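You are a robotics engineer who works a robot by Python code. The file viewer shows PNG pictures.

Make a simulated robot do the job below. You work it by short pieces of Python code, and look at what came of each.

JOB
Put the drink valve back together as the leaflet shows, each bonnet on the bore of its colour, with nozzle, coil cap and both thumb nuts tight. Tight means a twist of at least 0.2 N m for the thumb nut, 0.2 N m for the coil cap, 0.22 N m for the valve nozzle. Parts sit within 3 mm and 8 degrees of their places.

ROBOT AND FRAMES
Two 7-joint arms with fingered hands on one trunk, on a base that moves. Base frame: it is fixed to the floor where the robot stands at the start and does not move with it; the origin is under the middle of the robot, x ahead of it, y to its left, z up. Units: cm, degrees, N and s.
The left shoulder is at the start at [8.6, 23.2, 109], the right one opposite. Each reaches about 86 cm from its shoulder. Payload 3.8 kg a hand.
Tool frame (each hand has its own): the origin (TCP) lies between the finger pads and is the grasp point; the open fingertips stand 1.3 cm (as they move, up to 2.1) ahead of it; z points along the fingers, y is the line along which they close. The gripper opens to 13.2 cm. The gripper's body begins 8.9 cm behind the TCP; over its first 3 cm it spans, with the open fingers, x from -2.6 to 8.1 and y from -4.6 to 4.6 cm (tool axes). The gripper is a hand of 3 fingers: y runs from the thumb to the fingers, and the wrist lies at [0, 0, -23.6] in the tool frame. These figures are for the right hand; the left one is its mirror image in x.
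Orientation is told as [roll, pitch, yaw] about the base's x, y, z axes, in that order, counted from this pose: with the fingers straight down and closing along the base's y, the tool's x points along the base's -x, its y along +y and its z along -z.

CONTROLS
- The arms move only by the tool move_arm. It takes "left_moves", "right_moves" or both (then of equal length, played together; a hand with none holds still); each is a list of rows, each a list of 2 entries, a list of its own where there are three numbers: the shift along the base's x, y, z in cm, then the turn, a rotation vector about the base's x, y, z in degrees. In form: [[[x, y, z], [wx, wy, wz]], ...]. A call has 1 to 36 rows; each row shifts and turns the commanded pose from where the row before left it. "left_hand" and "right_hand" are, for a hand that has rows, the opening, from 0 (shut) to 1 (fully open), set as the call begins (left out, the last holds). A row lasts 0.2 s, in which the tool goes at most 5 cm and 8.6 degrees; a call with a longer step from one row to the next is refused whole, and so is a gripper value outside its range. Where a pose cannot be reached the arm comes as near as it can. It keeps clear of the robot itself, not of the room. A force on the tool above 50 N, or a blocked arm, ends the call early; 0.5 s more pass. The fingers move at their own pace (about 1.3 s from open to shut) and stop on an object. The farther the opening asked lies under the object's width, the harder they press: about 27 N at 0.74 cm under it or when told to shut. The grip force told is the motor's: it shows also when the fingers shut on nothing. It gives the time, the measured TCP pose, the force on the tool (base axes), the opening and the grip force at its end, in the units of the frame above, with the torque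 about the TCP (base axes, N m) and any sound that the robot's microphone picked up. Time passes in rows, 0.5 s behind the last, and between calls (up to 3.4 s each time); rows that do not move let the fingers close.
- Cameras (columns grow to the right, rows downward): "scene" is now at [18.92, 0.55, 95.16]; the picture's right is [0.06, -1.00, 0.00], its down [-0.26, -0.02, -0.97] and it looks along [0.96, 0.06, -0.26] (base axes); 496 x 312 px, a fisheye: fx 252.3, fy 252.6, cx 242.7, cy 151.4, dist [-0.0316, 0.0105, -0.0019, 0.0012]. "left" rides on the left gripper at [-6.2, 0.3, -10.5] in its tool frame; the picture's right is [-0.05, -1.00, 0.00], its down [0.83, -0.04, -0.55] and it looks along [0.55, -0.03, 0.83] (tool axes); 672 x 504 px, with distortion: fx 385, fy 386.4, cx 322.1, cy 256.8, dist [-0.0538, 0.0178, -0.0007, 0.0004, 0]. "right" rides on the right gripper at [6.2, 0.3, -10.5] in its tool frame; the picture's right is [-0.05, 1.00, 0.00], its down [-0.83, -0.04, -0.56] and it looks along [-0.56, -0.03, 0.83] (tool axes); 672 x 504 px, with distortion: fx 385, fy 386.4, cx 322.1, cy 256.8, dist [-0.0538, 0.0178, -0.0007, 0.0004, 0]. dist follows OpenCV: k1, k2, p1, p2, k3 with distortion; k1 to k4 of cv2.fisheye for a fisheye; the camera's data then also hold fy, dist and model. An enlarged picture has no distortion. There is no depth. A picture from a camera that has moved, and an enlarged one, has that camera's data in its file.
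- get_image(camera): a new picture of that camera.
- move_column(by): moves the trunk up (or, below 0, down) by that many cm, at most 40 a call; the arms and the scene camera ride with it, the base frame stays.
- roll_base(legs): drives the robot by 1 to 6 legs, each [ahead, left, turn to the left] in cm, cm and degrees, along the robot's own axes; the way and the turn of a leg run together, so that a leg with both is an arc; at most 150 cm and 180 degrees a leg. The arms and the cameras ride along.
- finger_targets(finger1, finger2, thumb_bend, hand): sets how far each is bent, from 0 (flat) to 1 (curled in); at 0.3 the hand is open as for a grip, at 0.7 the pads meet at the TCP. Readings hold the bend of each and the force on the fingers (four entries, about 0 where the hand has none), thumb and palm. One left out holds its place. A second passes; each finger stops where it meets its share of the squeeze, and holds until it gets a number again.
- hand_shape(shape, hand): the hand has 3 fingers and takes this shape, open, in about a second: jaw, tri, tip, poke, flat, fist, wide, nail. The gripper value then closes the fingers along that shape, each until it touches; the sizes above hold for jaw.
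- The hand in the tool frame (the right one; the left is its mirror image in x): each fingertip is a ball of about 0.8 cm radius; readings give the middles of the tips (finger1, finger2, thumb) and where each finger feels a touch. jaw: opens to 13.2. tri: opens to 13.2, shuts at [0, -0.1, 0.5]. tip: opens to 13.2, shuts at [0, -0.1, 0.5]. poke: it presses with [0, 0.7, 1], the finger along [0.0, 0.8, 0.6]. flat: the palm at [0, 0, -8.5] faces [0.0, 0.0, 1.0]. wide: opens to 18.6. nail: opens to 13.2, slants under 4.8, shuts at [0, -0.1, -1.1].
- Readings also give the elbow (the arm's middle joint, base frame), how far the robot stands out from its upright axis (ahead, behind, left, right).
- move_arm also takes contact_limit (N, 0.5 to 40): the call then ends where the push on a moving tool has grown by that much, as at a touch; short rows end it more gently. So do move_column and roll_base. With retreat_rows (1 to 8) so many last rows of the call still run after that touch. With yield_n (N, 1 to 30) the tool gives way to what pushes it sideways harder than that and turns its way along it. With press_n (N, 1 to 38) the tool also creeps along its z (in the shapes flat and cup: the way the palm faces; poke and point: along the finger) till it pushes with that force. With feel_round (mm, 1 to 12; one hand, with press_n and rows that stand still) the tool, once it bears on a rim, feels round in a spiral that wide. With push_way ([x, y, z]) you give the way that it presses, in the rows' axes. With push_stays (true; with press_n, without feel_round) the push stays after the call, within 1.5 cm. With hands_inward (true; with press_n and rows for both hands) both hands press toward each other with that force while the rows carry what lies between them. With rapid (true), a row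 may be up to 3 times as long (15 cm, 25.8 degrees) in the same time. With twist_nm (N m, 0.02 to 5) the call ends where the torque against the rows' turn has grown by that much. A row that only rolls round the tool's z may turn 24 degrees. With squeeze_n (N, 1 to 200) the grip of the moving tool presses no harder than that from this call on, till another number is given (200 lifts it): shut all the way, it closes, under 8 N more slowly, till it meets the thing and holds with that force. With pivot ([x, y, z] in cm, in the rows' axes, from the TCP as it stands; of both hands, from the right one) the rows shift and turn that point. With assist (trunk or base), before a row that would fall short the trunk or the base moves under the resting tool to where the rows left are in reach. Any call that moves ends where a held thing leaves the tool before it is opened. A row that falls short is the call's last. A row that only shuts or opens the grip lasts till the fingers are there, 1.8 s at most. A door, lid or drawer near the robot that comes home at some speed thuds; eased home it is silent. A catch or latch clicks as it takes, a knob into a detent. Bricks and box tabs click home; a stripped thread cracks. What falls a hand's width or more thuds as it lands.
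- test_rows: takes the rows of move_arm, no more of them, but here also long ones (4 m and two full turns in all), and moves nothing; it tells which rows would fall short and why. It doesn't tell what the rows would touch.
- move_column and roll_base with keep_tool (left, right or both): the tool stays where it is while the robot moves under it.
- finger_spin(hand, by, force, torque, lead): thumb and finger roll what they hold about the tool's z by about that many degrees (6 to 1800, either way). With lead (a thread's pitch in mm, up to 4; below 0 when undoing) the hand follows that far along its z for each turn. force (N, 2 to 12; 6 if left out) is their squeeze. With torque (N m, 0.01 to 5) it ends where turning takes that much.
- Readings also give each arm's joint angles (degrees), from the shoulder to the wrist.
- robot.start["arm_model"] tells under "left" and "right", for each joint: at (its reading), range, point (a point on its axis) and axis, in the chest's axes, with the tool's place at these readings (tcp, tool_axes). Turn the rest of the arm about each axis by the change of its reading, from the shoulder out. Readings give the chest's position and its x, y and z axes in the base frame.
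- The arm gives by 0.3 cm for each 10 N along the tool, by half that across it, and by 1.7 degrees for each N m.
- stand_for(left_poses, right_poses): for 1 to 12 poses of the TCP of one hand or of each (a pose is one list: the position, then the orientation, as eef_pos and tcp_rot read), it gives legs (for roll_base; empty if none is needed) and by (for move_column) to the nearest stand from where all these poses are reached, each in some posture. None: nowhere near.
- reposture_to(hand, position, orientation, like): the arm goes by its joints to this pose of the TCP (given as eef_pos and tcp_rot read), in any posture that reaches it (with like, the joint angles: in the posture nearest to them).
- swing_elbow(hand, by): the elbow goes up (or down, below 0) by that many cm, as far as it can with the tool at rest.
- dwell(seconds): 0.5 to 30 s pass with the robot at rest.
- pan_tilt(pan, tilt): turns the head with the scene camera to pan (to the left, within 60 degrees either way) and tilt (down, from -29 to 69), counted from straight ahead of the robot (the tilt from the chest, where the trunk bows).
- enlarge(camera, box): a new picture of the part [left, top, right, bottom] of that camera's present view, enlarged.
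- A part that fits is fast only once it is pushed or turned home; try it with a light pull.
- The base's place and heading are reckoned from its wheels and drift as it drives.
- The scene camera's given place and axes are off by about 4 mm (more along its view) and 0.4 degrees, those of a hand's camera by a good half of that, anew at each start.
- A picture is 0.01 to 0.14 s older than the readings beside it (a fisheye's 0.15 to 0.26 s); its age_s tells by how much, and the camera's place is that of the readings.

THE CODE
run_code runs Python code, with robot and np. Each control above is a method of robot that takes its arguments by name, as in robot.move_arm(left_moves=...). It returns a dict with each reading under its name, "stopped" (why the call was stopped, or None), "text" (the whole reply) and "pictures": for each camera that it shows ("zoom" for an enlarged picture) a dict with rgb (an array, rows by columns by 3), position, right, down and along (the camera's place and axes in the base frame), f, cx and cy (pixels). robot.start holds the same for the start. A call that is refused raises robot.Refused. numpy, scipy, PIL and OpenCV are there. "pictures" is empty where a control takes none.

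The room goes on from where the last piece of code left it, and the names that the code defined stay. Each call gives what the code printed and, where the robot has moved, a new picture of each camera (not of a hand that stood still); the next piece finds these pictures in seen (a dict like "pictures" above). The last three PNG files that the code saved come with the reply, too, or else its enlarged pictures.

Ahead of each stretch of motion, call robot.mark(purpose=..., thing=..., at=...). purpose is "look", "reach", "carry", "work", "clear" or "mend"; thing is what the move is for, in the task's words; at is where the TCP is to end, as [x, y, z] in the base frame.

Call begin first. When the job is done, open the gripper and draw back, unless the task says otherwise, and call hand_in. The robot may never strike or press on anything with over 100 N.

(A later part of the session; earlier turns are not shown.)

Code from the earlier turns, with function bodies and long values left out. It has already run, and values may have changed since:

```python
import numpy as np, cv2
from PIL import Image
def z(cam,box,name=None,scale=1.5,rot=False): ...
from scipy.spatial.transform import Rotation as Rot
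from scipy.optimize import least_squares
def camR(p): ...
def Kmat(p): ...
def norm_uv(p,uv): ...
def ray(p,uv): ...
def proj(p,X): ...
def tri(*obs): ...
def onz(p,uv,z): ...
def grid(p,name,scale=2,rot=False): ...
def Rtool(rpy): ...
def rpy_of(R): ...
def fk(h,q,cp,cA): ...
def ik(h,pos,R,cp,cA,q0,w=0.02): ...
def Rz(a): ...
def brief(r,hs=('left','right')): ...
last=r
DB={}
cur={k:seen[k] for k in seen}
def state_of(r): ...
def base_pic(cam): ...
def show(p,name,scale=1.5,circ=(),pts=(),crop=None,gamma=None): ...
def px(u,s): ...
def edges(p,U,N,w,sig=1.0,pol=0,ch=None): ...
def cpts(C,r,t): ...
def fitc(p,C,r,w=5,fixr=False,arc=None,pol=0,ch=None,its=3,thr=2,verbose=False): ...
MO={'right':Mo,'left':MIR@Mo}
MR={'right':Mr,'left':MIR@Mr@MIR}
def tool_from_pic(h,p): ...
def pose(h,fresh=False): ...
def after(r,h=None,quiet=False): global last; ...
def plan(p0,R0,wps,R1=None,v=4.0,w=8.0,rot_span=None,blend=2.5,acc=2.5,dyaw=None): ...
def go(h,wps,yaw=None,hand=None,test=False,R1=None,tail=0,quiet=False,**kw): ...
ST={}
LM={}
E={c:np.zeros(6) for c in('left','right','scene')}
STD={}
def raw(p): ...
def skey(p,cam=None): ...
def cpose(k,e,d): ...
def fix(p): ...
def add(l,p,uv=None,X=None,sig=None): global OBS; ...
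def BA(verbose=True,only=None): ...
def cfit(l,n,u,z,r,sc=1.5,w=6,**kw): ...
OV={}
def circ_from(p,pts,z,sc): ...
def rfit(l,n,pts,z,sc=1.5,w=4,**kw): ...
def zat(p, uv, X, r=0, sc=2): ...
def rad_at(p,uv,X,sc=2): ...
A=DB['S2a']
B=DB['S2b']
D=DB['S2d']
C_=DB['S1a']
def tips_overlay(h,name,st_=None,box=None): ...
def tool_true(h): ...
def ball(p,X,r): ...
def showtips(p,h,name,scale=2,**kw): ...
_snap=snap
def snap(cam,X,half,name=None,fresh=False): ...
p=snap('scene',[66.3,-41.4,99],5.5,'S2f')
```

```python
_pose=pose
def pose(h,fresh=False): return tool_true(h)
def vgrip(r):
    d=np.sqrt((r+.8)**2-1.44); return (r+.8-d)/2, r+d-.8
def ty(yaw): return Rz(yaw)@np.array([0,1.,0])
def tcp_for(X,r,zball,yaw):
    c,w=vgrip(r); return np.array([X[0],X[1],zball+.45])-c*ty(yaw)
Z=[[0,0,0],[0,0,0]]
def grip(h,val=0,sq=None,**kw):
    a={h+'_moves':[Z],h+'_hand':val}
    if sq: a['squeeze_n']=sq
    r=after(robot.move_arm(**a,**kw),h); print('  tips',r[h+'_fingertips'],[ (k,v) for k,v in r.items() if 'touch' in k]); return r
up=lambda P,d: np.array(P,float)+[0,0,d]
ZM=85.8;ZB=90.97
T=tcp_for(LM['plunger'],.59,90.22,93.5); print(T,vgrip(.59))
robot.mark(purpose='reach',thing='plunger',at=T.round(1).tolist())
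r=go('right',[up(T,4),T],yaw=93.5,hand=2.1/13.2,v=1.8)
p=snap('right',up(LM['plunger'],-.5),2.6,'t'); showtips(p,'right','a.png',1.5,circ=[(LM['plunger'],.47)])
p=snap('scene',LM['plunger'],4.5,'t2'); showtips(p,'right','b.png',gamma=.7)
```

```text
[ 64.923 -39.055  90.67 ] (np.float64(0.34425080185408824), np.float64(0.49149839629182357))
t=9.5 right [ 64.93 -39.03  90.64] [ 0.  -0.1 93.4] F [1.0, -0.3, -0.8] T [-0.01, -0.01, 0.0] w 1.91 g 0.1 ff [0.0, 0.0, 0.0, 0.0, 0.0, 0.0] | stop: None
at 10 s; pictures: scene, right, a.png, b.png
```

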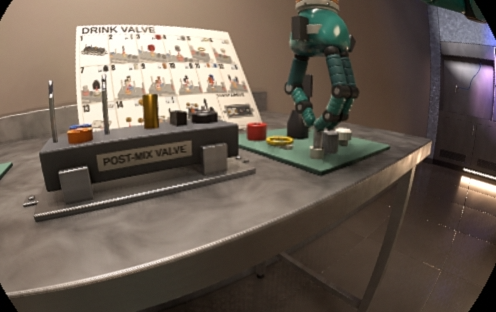

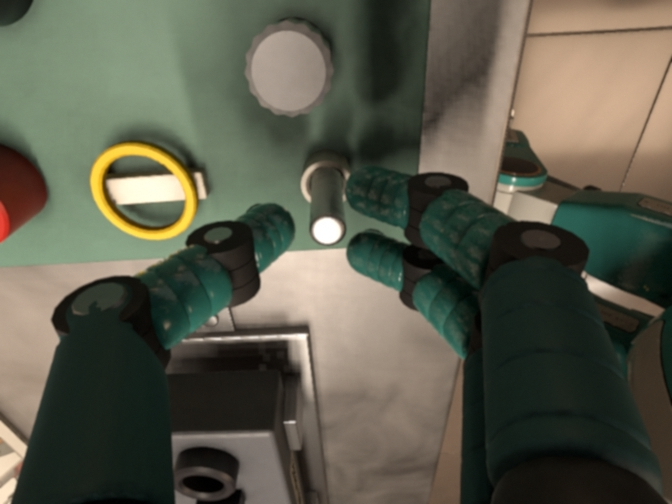

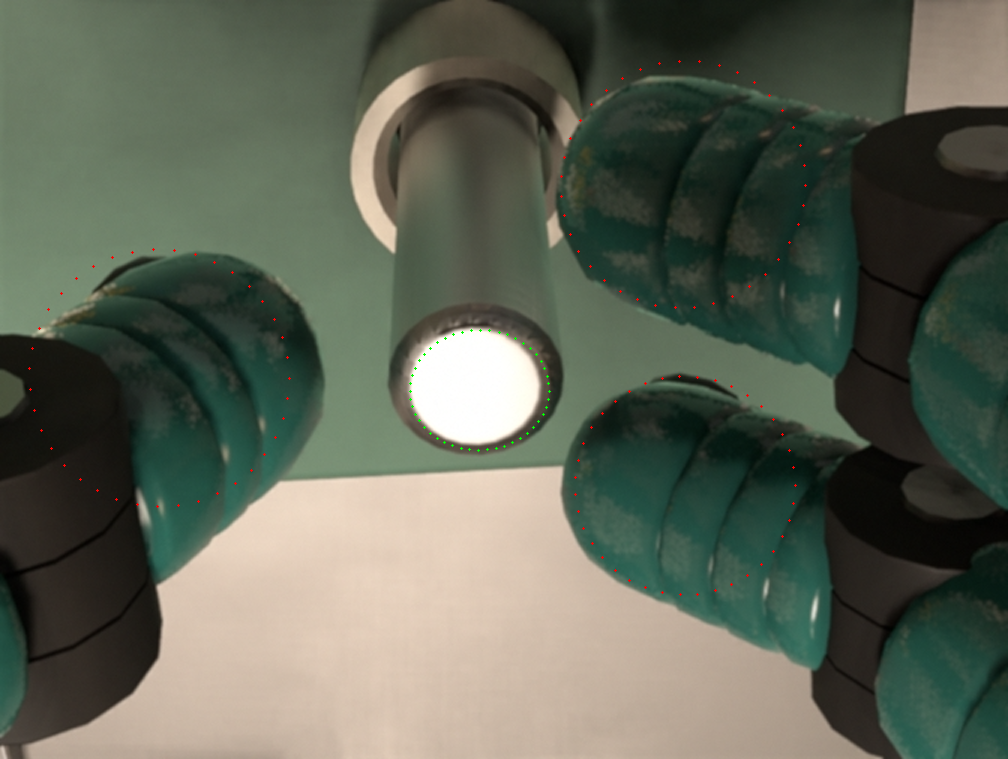

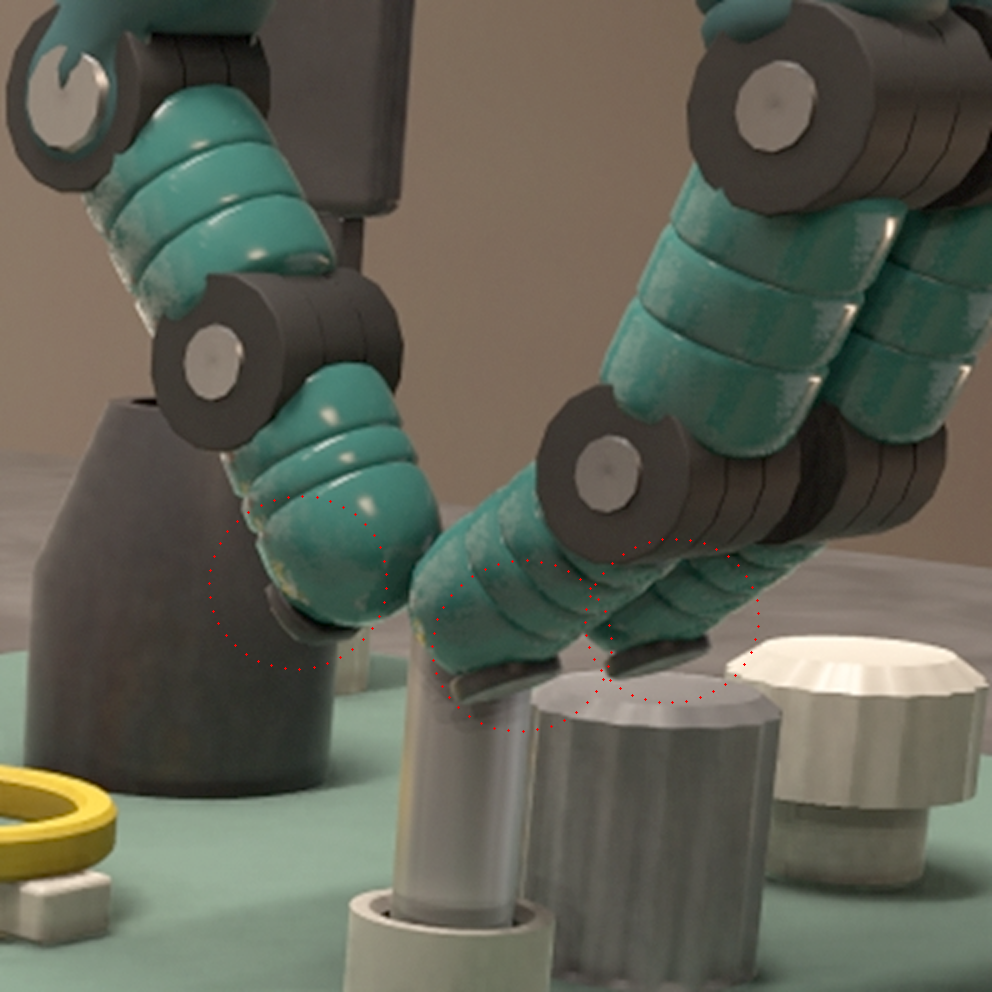

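```python
print(last['text'])
r=robot.get_image(camera='scene'); print(r['text'],r.keys(),{k:v for k,v in r['pictures']['scene'].items() if k!='rgb'})
print(cur['scene']['position'],cur['scene']['along'],DB['S2f']['raw'])
p=snap('right',up(LM['plunger'],-.5),2.6,'t',fresh=True); showtips(p,'right','a.png',1.5,circ=[(LM['plunger'],.47)])
p=snap('scene',LM['plunger'],4.5,'t2',fresh=True); showtips(p,'right','b.png',gamma=.7,circ=[(LM['cap'],1.1),(LM['holder'],1.0),(LM['plunger'],.47)])
```

```text
time_s: 9.5
left_eef_pos: [66.67, 2.38, 114.44]
left_tcp_rot: [0.1, 0.0, 3.5]
left_contact_force: [0.4, 0.0, -0.6]
left_torque: [0.01, -0.01, -0.05]
left_width: 13.19
left_grasp_force: 0.0
left_shape: jaw
left_bend: [0.3, 0.3, 0.3]
left_finger forces: [0.0, 0.0, 0.1, 0.0, 0.0, 0.1]
left_fingertips: [[-1.19, 7.38, 0.54], [1.15, 7.43, 0.55], [-0.02, -7.55, 0.5]]
left_joint angles: [138.5, 54.9, -60.8, 91.8, -60.7, 115.2, -11.7]
left_elbow: [57.19, 27.26, 124.11]
right_eef_pos: [64.91, -38.98, 90.74]
right_tcp_rot: [0.0, -0.2, 93.4]
right_contact_force: [1.0, -0.3, -0.8]
right_torque: [-0.01, -0.01, 0.0]
right_width: 1.91
right_grasp_force: 0.1
right_shape: tip
right_bend: [0.64, 0.64, 0.64]
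right_finger forces: [0.0, 0.0, 0.0, 0.0, 0.0, 0.0]
right_fingertips: [[1.23, 1.75, 0.41], [-1.15, 1.81, 0.43], [-0.02, -1.88, 0.38]]
right_joint angles: [86.0, 103.3, -49.9, 128.7, 105.0, -87.3, -129.3]
right_elbow: [44.93, -61.39, 114.99]
right joints allow a turn about the tool's z of: [300.0, -40.0]
trunk travel left (down, up): [-37.5, 10.7]
robot x, y, heading: [24.28, -8.64, 3.5]
stands out: [51.8, 28.0, 41.0, 61.2]
chest position: [28.33, -8.67, 107.29]
chest axes: [[0.8912, 0.0549, -0.4503], [-0.0615, 0.9981, 0.0], [0.4495, 0.0277, 0.8929]]
head pan, tilt: [-35.0, 15.1]
taken dict_keys(['stopped', 'text', 'taken', 'pictures']) {'position': array([ 41.79, -13.24,  95.15]), 'right': array([-0.522, -0.853,  0.   ]), 'down': array([-0.222,  0.136, -0.966]), 'along': array([ 0.823, -0.504, -0.26 ]), 'f': 252.3, 'cx': 242.7, 'cy': 151.4, 'fy': 252.6, 'dist': array([-0.032,  0.011, -0.002,  0.001]), 'model': 'fisheye', 'age_s': 0.195}
[ 41.79 -13.24  95.15] [ 0.823 -0.504 -0.26 ] (array([ 41.8 , -13.24,  95.22]), array([[-0.522, -0.222,  0.823],
       [-0.853,  0.136, -0.504],
       [ 0.   , -0.966, -0.26 ]]))
at 10 s; pictures: a.png, b.png
```

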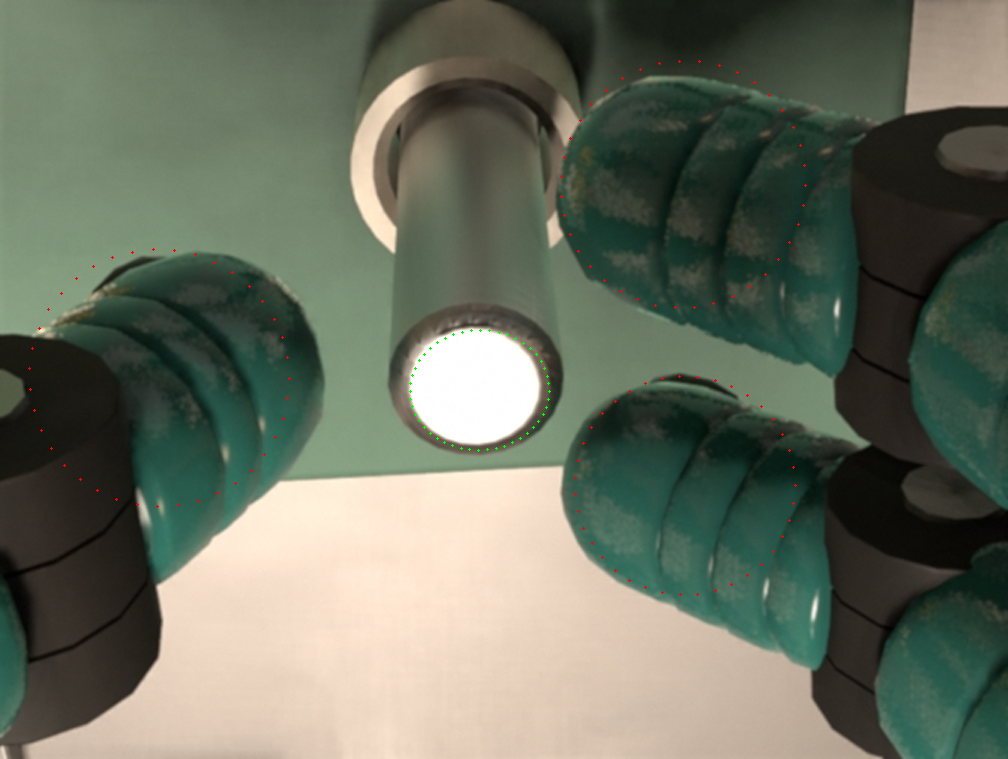

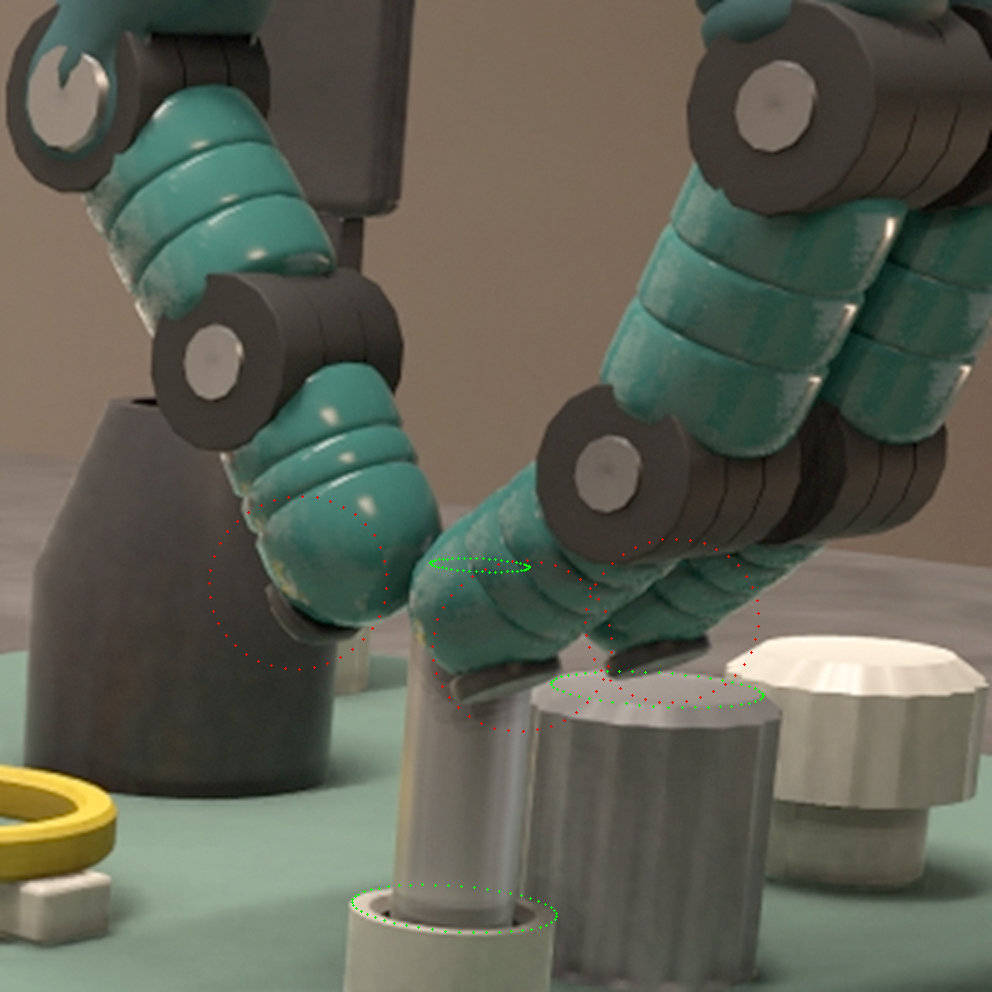

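```python
r=after(robot.dwell(seconds=0.5),'right'); print(r['right_fingertips'])
p=snap('right',up(LM['plunger'],-.5),2.6,'t'); showtips(p,'right','a.png',1.5,circ=[(LM['plunger'],.47)])
p=snap('scene',LM['plunger'],4.5,'t2'); showtips(p,'right','b.png',gamma=.7,circ=[(LM['cap'],1.1),(LM['holder'],1.0),(LM['plunger'],.47)])
```

```text
t=10.0 right [ 64.94 -39.02  90.67] [-0.  -0.2 93.4] F [0.7, 0.0, -0.4] T [0.0, 0.01, 0.02] w 1.93 g 0.0 ff [0.0, 0.0, 0.1, 0.1, 0.0, 0.1] | stop: None 
[[1.19, 1.76, 0.59], [-1.23, 1.77, 0.63], [-0.02, -1.88, 0.38]]
at 10 s; pictures: scene, a.png, b.png
```

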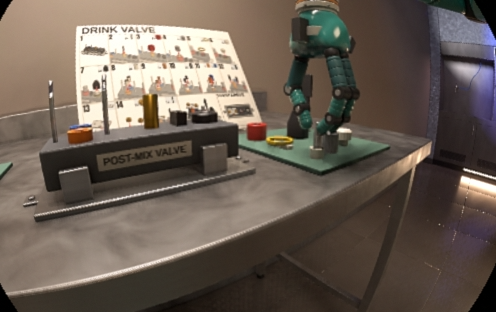

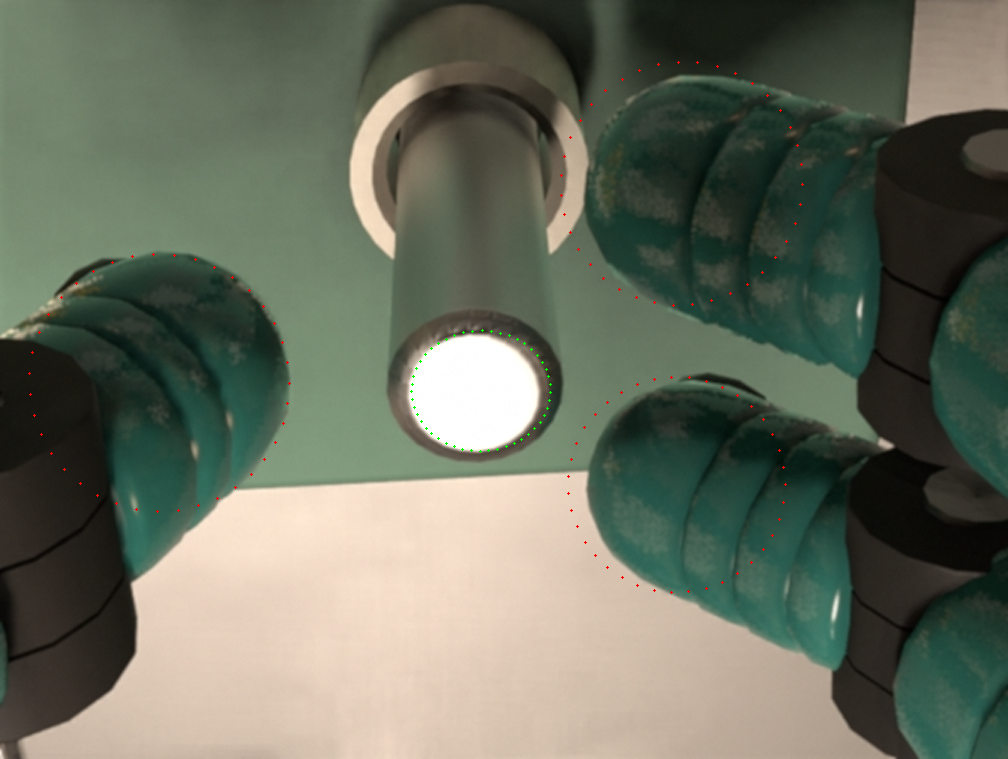

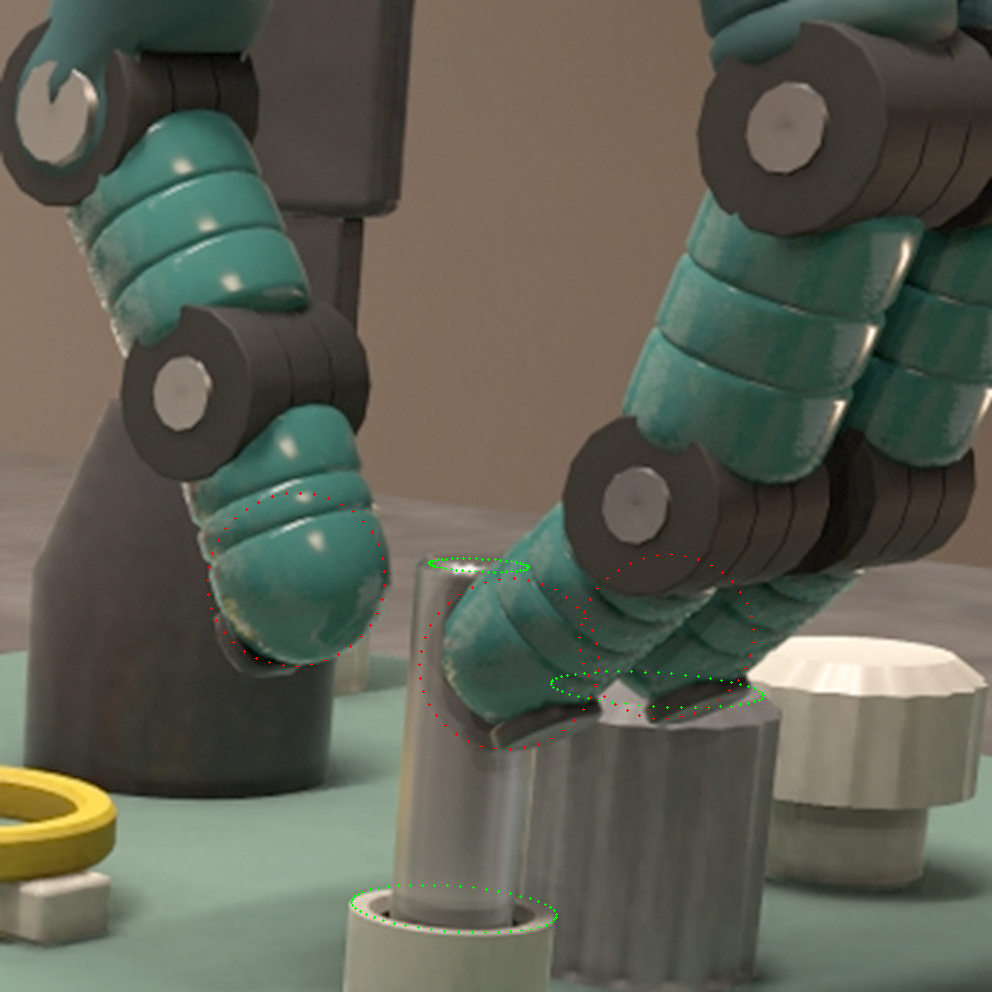

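```python
r=grip('right',0,7)
r=after(robot.dwell(seconds=0.5),'right'); print(r['right_fingertips'])
p=snap('right',up(LM['plunger'],-.5),2.6,'t'); showtips(p,'right','a.png',1.5,circ=[(LM['plunger'],.47)])
p=snap('scene',up(LM['plunger'],-1.5),4.5,'t2'); showtips(p,'right','b.png',gamma=.7,circ=[(LM['holder'],1.0),(LM['plunger'],.47)])
```

```text
t=11.5 right [ 64.94 -39.03  90.66] [-0.  -0.1 93.4] F [0.3, -0.5, -0.5] T [-0.01, 0.0, -0.02] w 0.05 g 7.2 ff [4.2, 3.1, 0.0, 0.1, 5.5, 0.0] | stop: None 
  tips [[1.17, 0.78, 0.57], [-1.14, 0.76, 0.5], [0.01, -0.91, 0.36]] [('right_touch', [[0.58, 0.59, 0.43], [-0.65, 0.48, 0.49], [-0.07, -0.2, 0.46]])]
t=12.0 right [ 64.95 -39.03  90.66] [-0.  -0.1 93.4] F [0.2, 0.0, 0.4] T [-0.01, 0.03, -0.02] w 0.01 g 6.9 ff [4.2, 3.1, 0.1, 0.1, 5.6, 0.0] | stop: None 
[[1.12, 0.76, 0.58], [-1.14, 0.76, 0.5], [-0.02, -0.71, 0.39]]
at 12 s; pictures: scene, right, a.png, b.png
```

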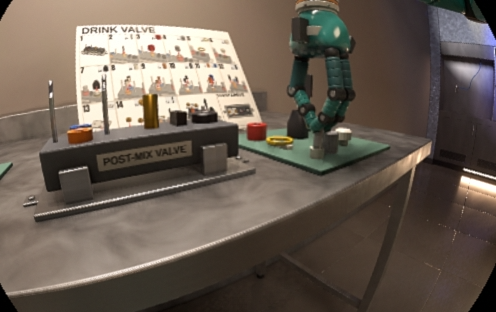

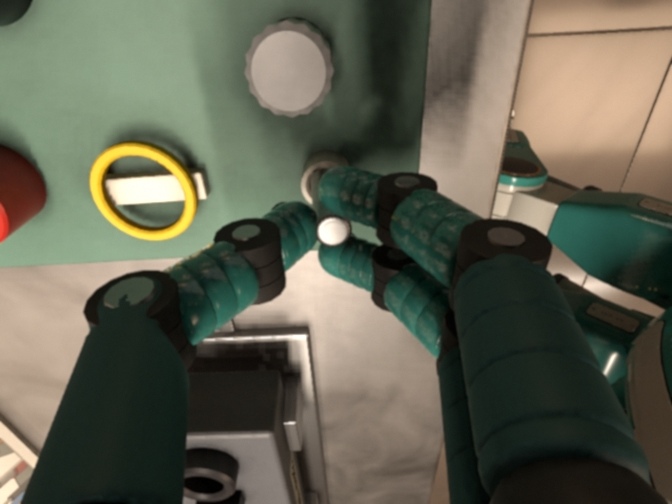

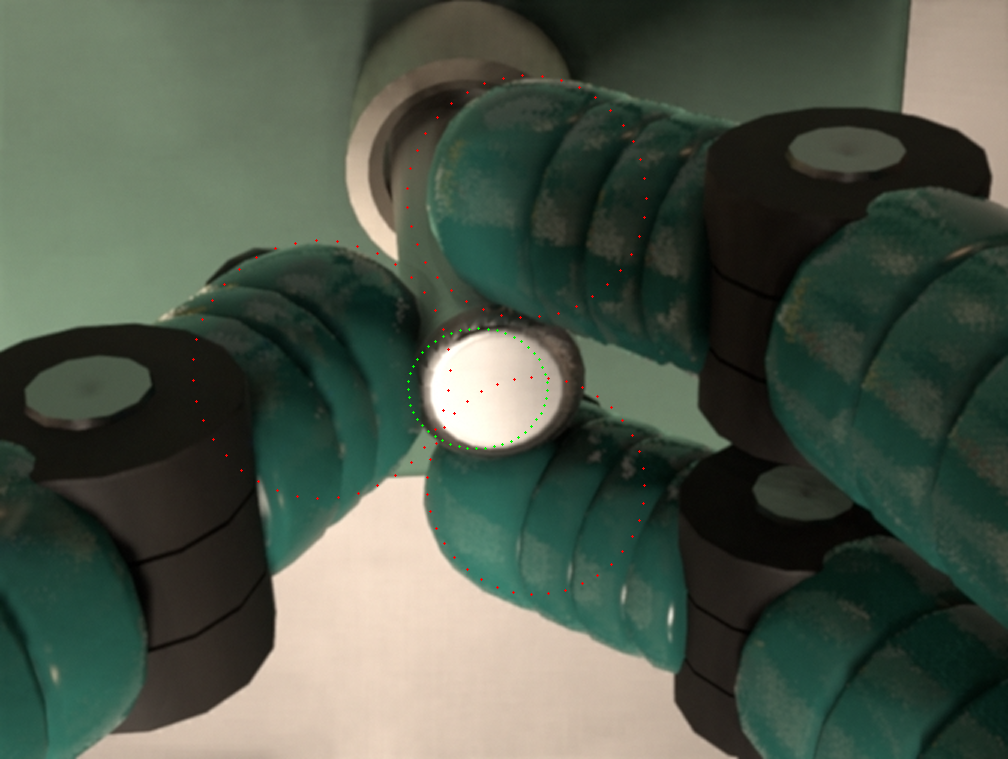

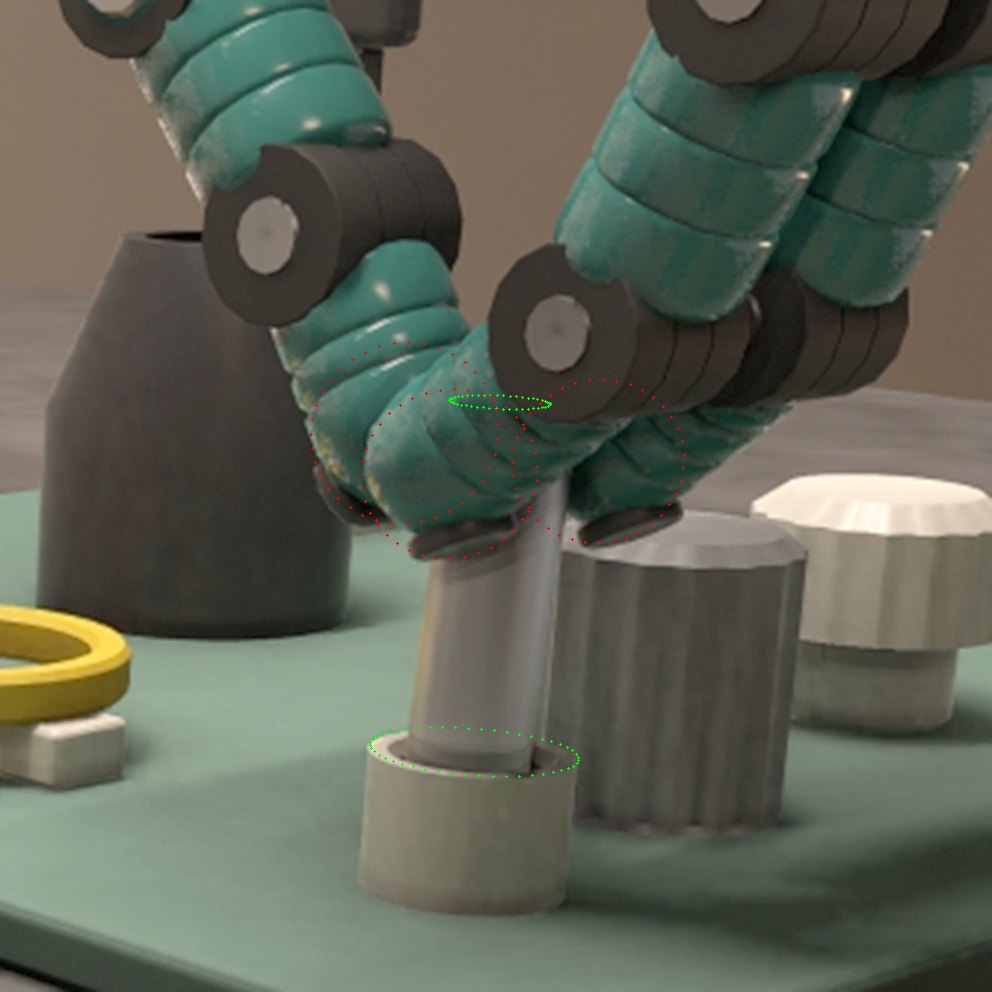

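```python
def settle(h,s=0.5,quiet=True): return after(robot.dwell(seconds=s),None,quiet=quiet)
def sil(p,X0,r,z0,z1,zref=None,w=10,sl0=(0,0),pol=0,ch=None,sides=(1,-1),fixr=False,ov=None,fixs=False):
    X0=np.array(X0,float); zref=X0[2] if zref is None else zref
    v=X0[:2]-p['position'][:2]; v/=np.linalg.norm(v); n=np.array([-v[1],v[0],0])
    zs=np.linspace(z0,z1,40); ax=np.c_[X0[0]+sl0[0]*(zs-X0[2]),X0[1]+sl0[1]*(zs-X0[2]),zs]
    x=np.array([0,0,r])
    for it in range(3):
        rows=[]
        for sd in sides:
            off=x[0]+x[1]*(zs-zref)+sd*x[2]; P=ax+off[:,None]*n
            U=proj(p,P); T=proj(p,P+[0,0,.01])-U; N=np.c_[T[:,1],-T[:,0]]; N/=np.linalg.norm(N,axis=1)[:,None]
            g=((proj(p,P+n*.01*sd)-U)*N).sum(1)/.01; N*=np.sign(g)[:,None]; g=abs(g)
            Ee,m=edges(p,U,N,w if it==0 else max(3,w/2.5),pol=pol,ch=ch); o=off+sd*((Ee-U)*N).sum(1)/g
            rows+= [(zs[i]-zref,sd,o[i],g[i]) for i in range(len(zs)) if m[i]>1.5]
        rows=np.array(rows)
        if len(rows)<6: return None
        f=lambda x:np.r_[(x[0]+x[1]*rows[:,0]+rows[:,1]*x[2]-rows[:,2])*rows[:,3],(x[2]-r)*(1e4 if fixr or len(sides)==1 else 0),x[1]*(1e4 if fixs else 0)]
        x=least_squares(f,x,loss='soft_l1',f_scale=.5).x; s=least_squares(f,x,loss='cauchy',f_scale=.4); x=s.x
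    q=float((abs(s.fun[:-2])<1).sum()/(40*len(sides)))
    pts=np.concatenate([ax+(x[0]+x[1]*(zs-zref)+sd*x[2])[:,None]*n for sd in sides]); p.setdefault('ov',[]).append(pts)
    a0=np.r_[X0[0]+sl0[0]*(zref-X0[2]),X0[1]+sl0[1]*(zref-X0[2])]
    return dict(n=n[:2],d=float(a0@n[:2]+x[0]),off=round(float(x[0]),3),slope=float(x[1]+np.array(sl0)@n[:2]),r=round(float(x[2]),3),q=round(q,2))
def pr(name,s): print(name, None if s is None else 'n=%s off=%.3f tilt=%.2f r=%.3f q=%.2f'%(s['n'].round(2),s['off'],np.degrees(s['slope']),s['r'],s['q']))
_show=show
def show(p,name,scale=1.5,**kw):
    im=_show(p,None,scale,**kw)
    for P in p.get('ov',[]):
        for u in (proj(p,P)+.5)*scale-.5:
            if abs(u).max()<5000: cv2.circle(im,(int(round(u[0])),int(round(u[1]))),1,(255,0,255),-1)
    if name: Image.fromarray(im).save(name)
    return im
p0,_=pose('right')
H=np.array([*LM['tube'][:2],100.3])-.42*ty(93.5)
robot.mark(purpose='carry',thing='plunger into the brass tube',at=[H[0],H[1],95.9])
r=go('right',[up(p0,5.5),[H[0]-.5,H[1]-4,101.3],H],yaw=93.5,v=2.5,tail=2)
base_pic('left')
for c,n,hs in(('scene','S3',4),('left','L3',3.5),('right','R3',2.8)): snap(c,up(LM['tube'],1.5),hs,n)
show(DB['S3'],'a.png',2);show(DB['L3'],'b.png');show(DB['R3'],'c.png')
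```

```text
t=15.2 right [ 70.49 -18.29 100.41] [ 0.2  0.3 93.4] F [-0.7, -0.8, 0.1] T [-0.01, -0.02, -0.01] w 0.0 g 6.7 ff [4.3, 3.4, 0.1, 0.0, 5.4, 0.0] | stop: None
at 15 s; pictures: scene, right, a.png, b.png, c.png
```

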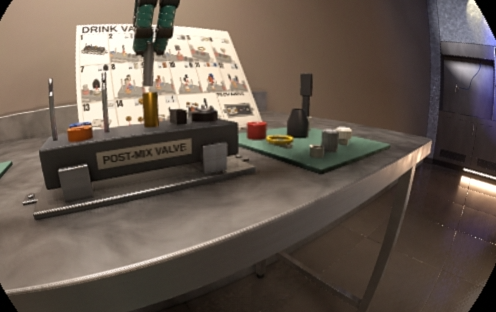

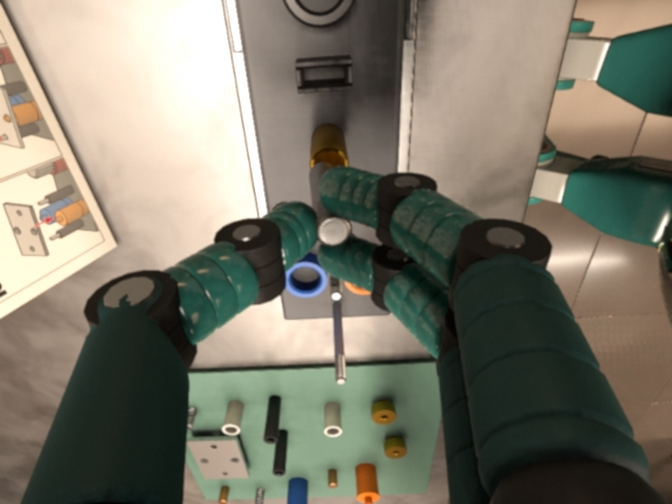

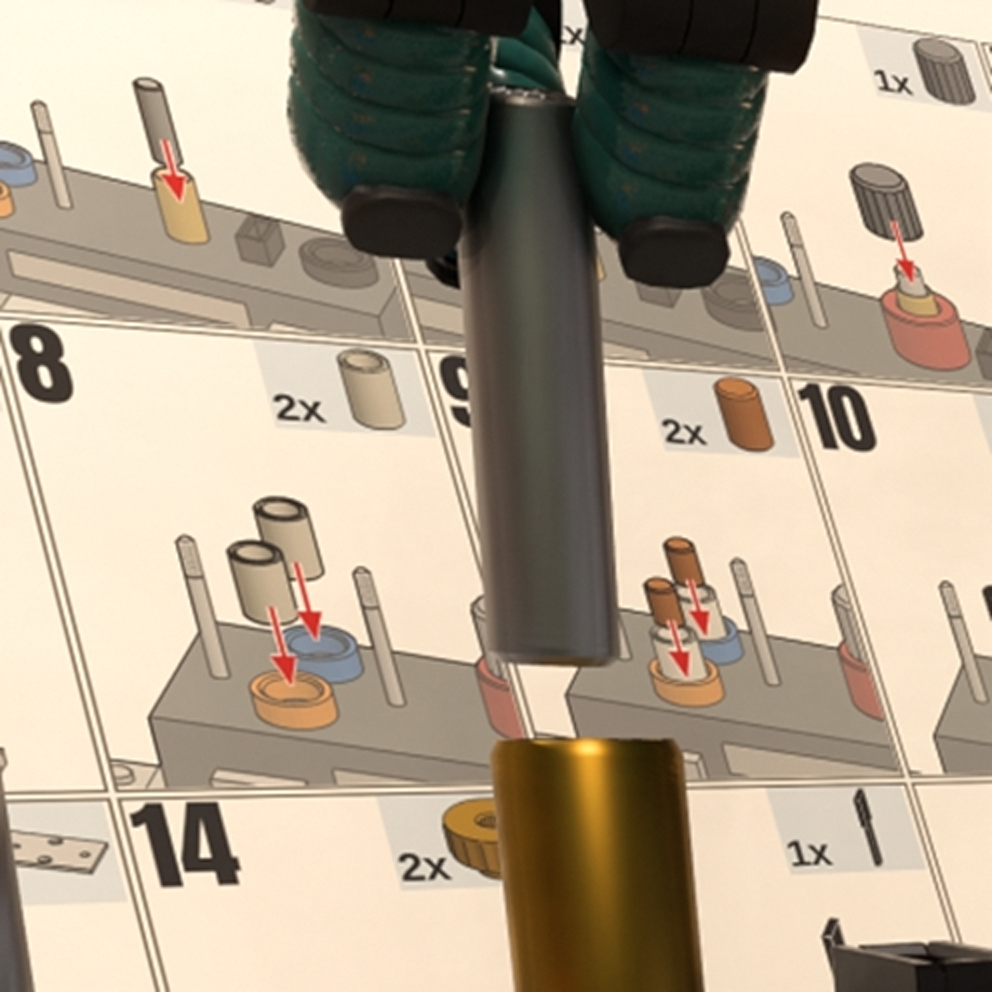

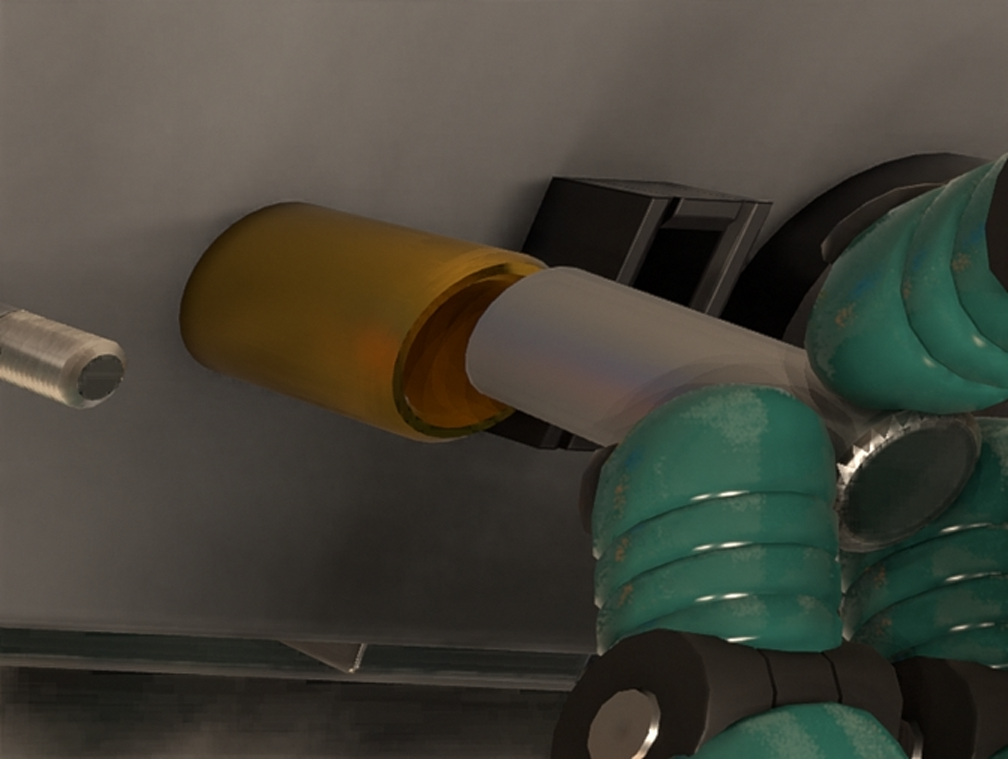

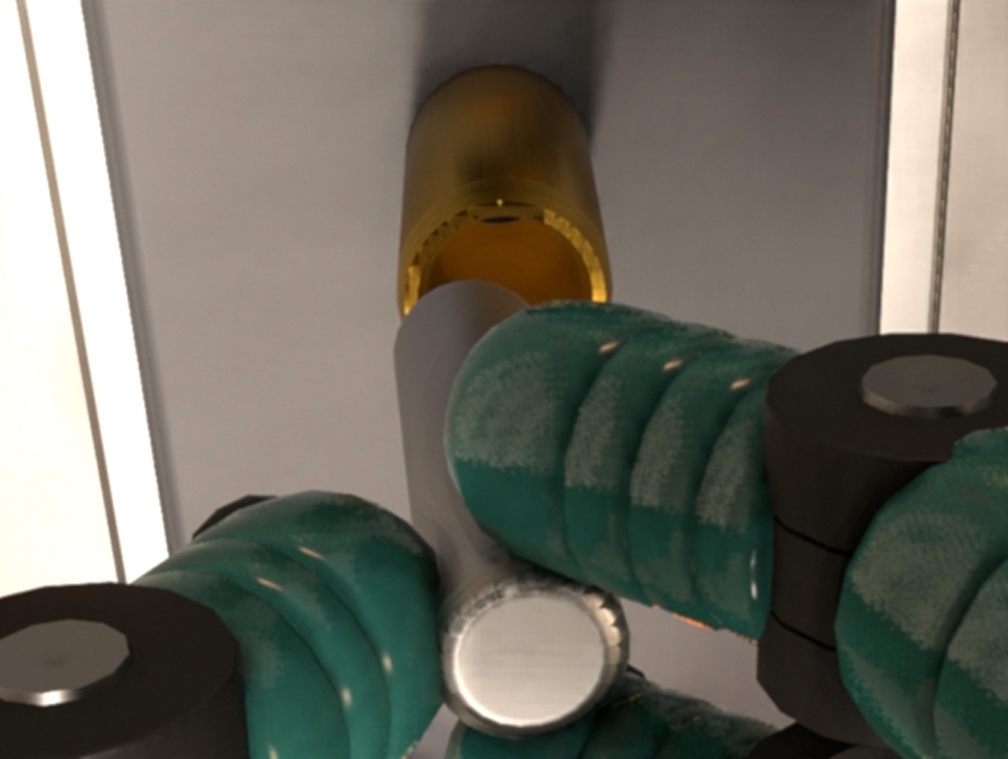

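```python
TU=LM['tube'].copy()
def solve_axis(pairs):
    # pairs: (part fit, target fit or None) per view -> xy offset at zref and slope
    A=np.array([a['n'] for a,b in pairs]); d=np.array([a['d']-b['d'] for a,b in pairs]); s=np.array([a['slope'] for a,b in pairs])
    o=np.linalg.lstsq(A,d,rcond=None)[0]; sl=np.linalg.lstsq(A,s,rcond=None)[0]
    print('offset',o,'res',A@o-d,'slope deg',np.degrees(sl),'res',np.degrees(A@sl-s)); return o,sl
prs=[]
for n,sd,zr in(('S3',(1,-1),(95.8,98.8)),('L3',(1,-1),(95.9,97.5)),('R3',(-1,),(95.9,98.8))):
    p=DB[n]; p['ov']=[]
    b=sil(p,TU,.865,91.8,94.3,zref=TU[2],w=10,fixs=True)
    a=sil(p,[TU[0]+.3,TU[1]+.12,95.55],.59,*zr,zref=95.55,w=14,sl0=(-.09,0),sides=sd)
    pr(n+' tube',b);pr(n+' part',a); prs.append((a,b))
o,sl=solve_axis(prs)
print('bottom z',zat(DB['S3'],(556,666),TU+[.3,.1,0]),'tube top',zat(DB['S3'],(586,740),TU))
show(DB['S3'],'a.png',2);show(DB['L3'],'b.png');show(DB['R3'],'c.png')
snap('right',[80,12,88],8,'R3b');snap('right',[67,16,88],8,'R3c');snap('right',[80,27,88],9,'R3d');snap('right',[69.6,-10.3,93],5,'R3e');snap('right',[70.4,-23.5,92],3.2,'R3f');
```

```text
S3 tube n=[0.18 0.98] off=0.013 tilt=-0.00 r=0.870 q=0.64
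S3 part n=[0.18 0.98] off=0.047 tilt=-1.73 r=0.592 q=0.81
L3 tube n=[ 0.99 -0.12] off=-0.098 tilt=-0.00 r=0.878 q=0.99
L3 part n=[ 0.99 -0.11] off=-0.118 tilt=-3.40 r=0.609 q=0.91
R3 tube n=[-1.   -0.03] off=909855027.065 tilt=0.00 r=-909855026.157 q=0.17
R3 part n=[-1.    0.02] off=0.194 tilt=3.85 r=0.590 q=0.90
offset [ 4.514e+08 -3.944e+07] res [4.181e+07 4.530e+08 4.579e+08] slope deg [-3.705 -1.104] res [-0.015 -0.165 -0.167]
bottom z 95.461 tube top 94.77
at 15 s; pictures: a.png, b.png, c.png
```

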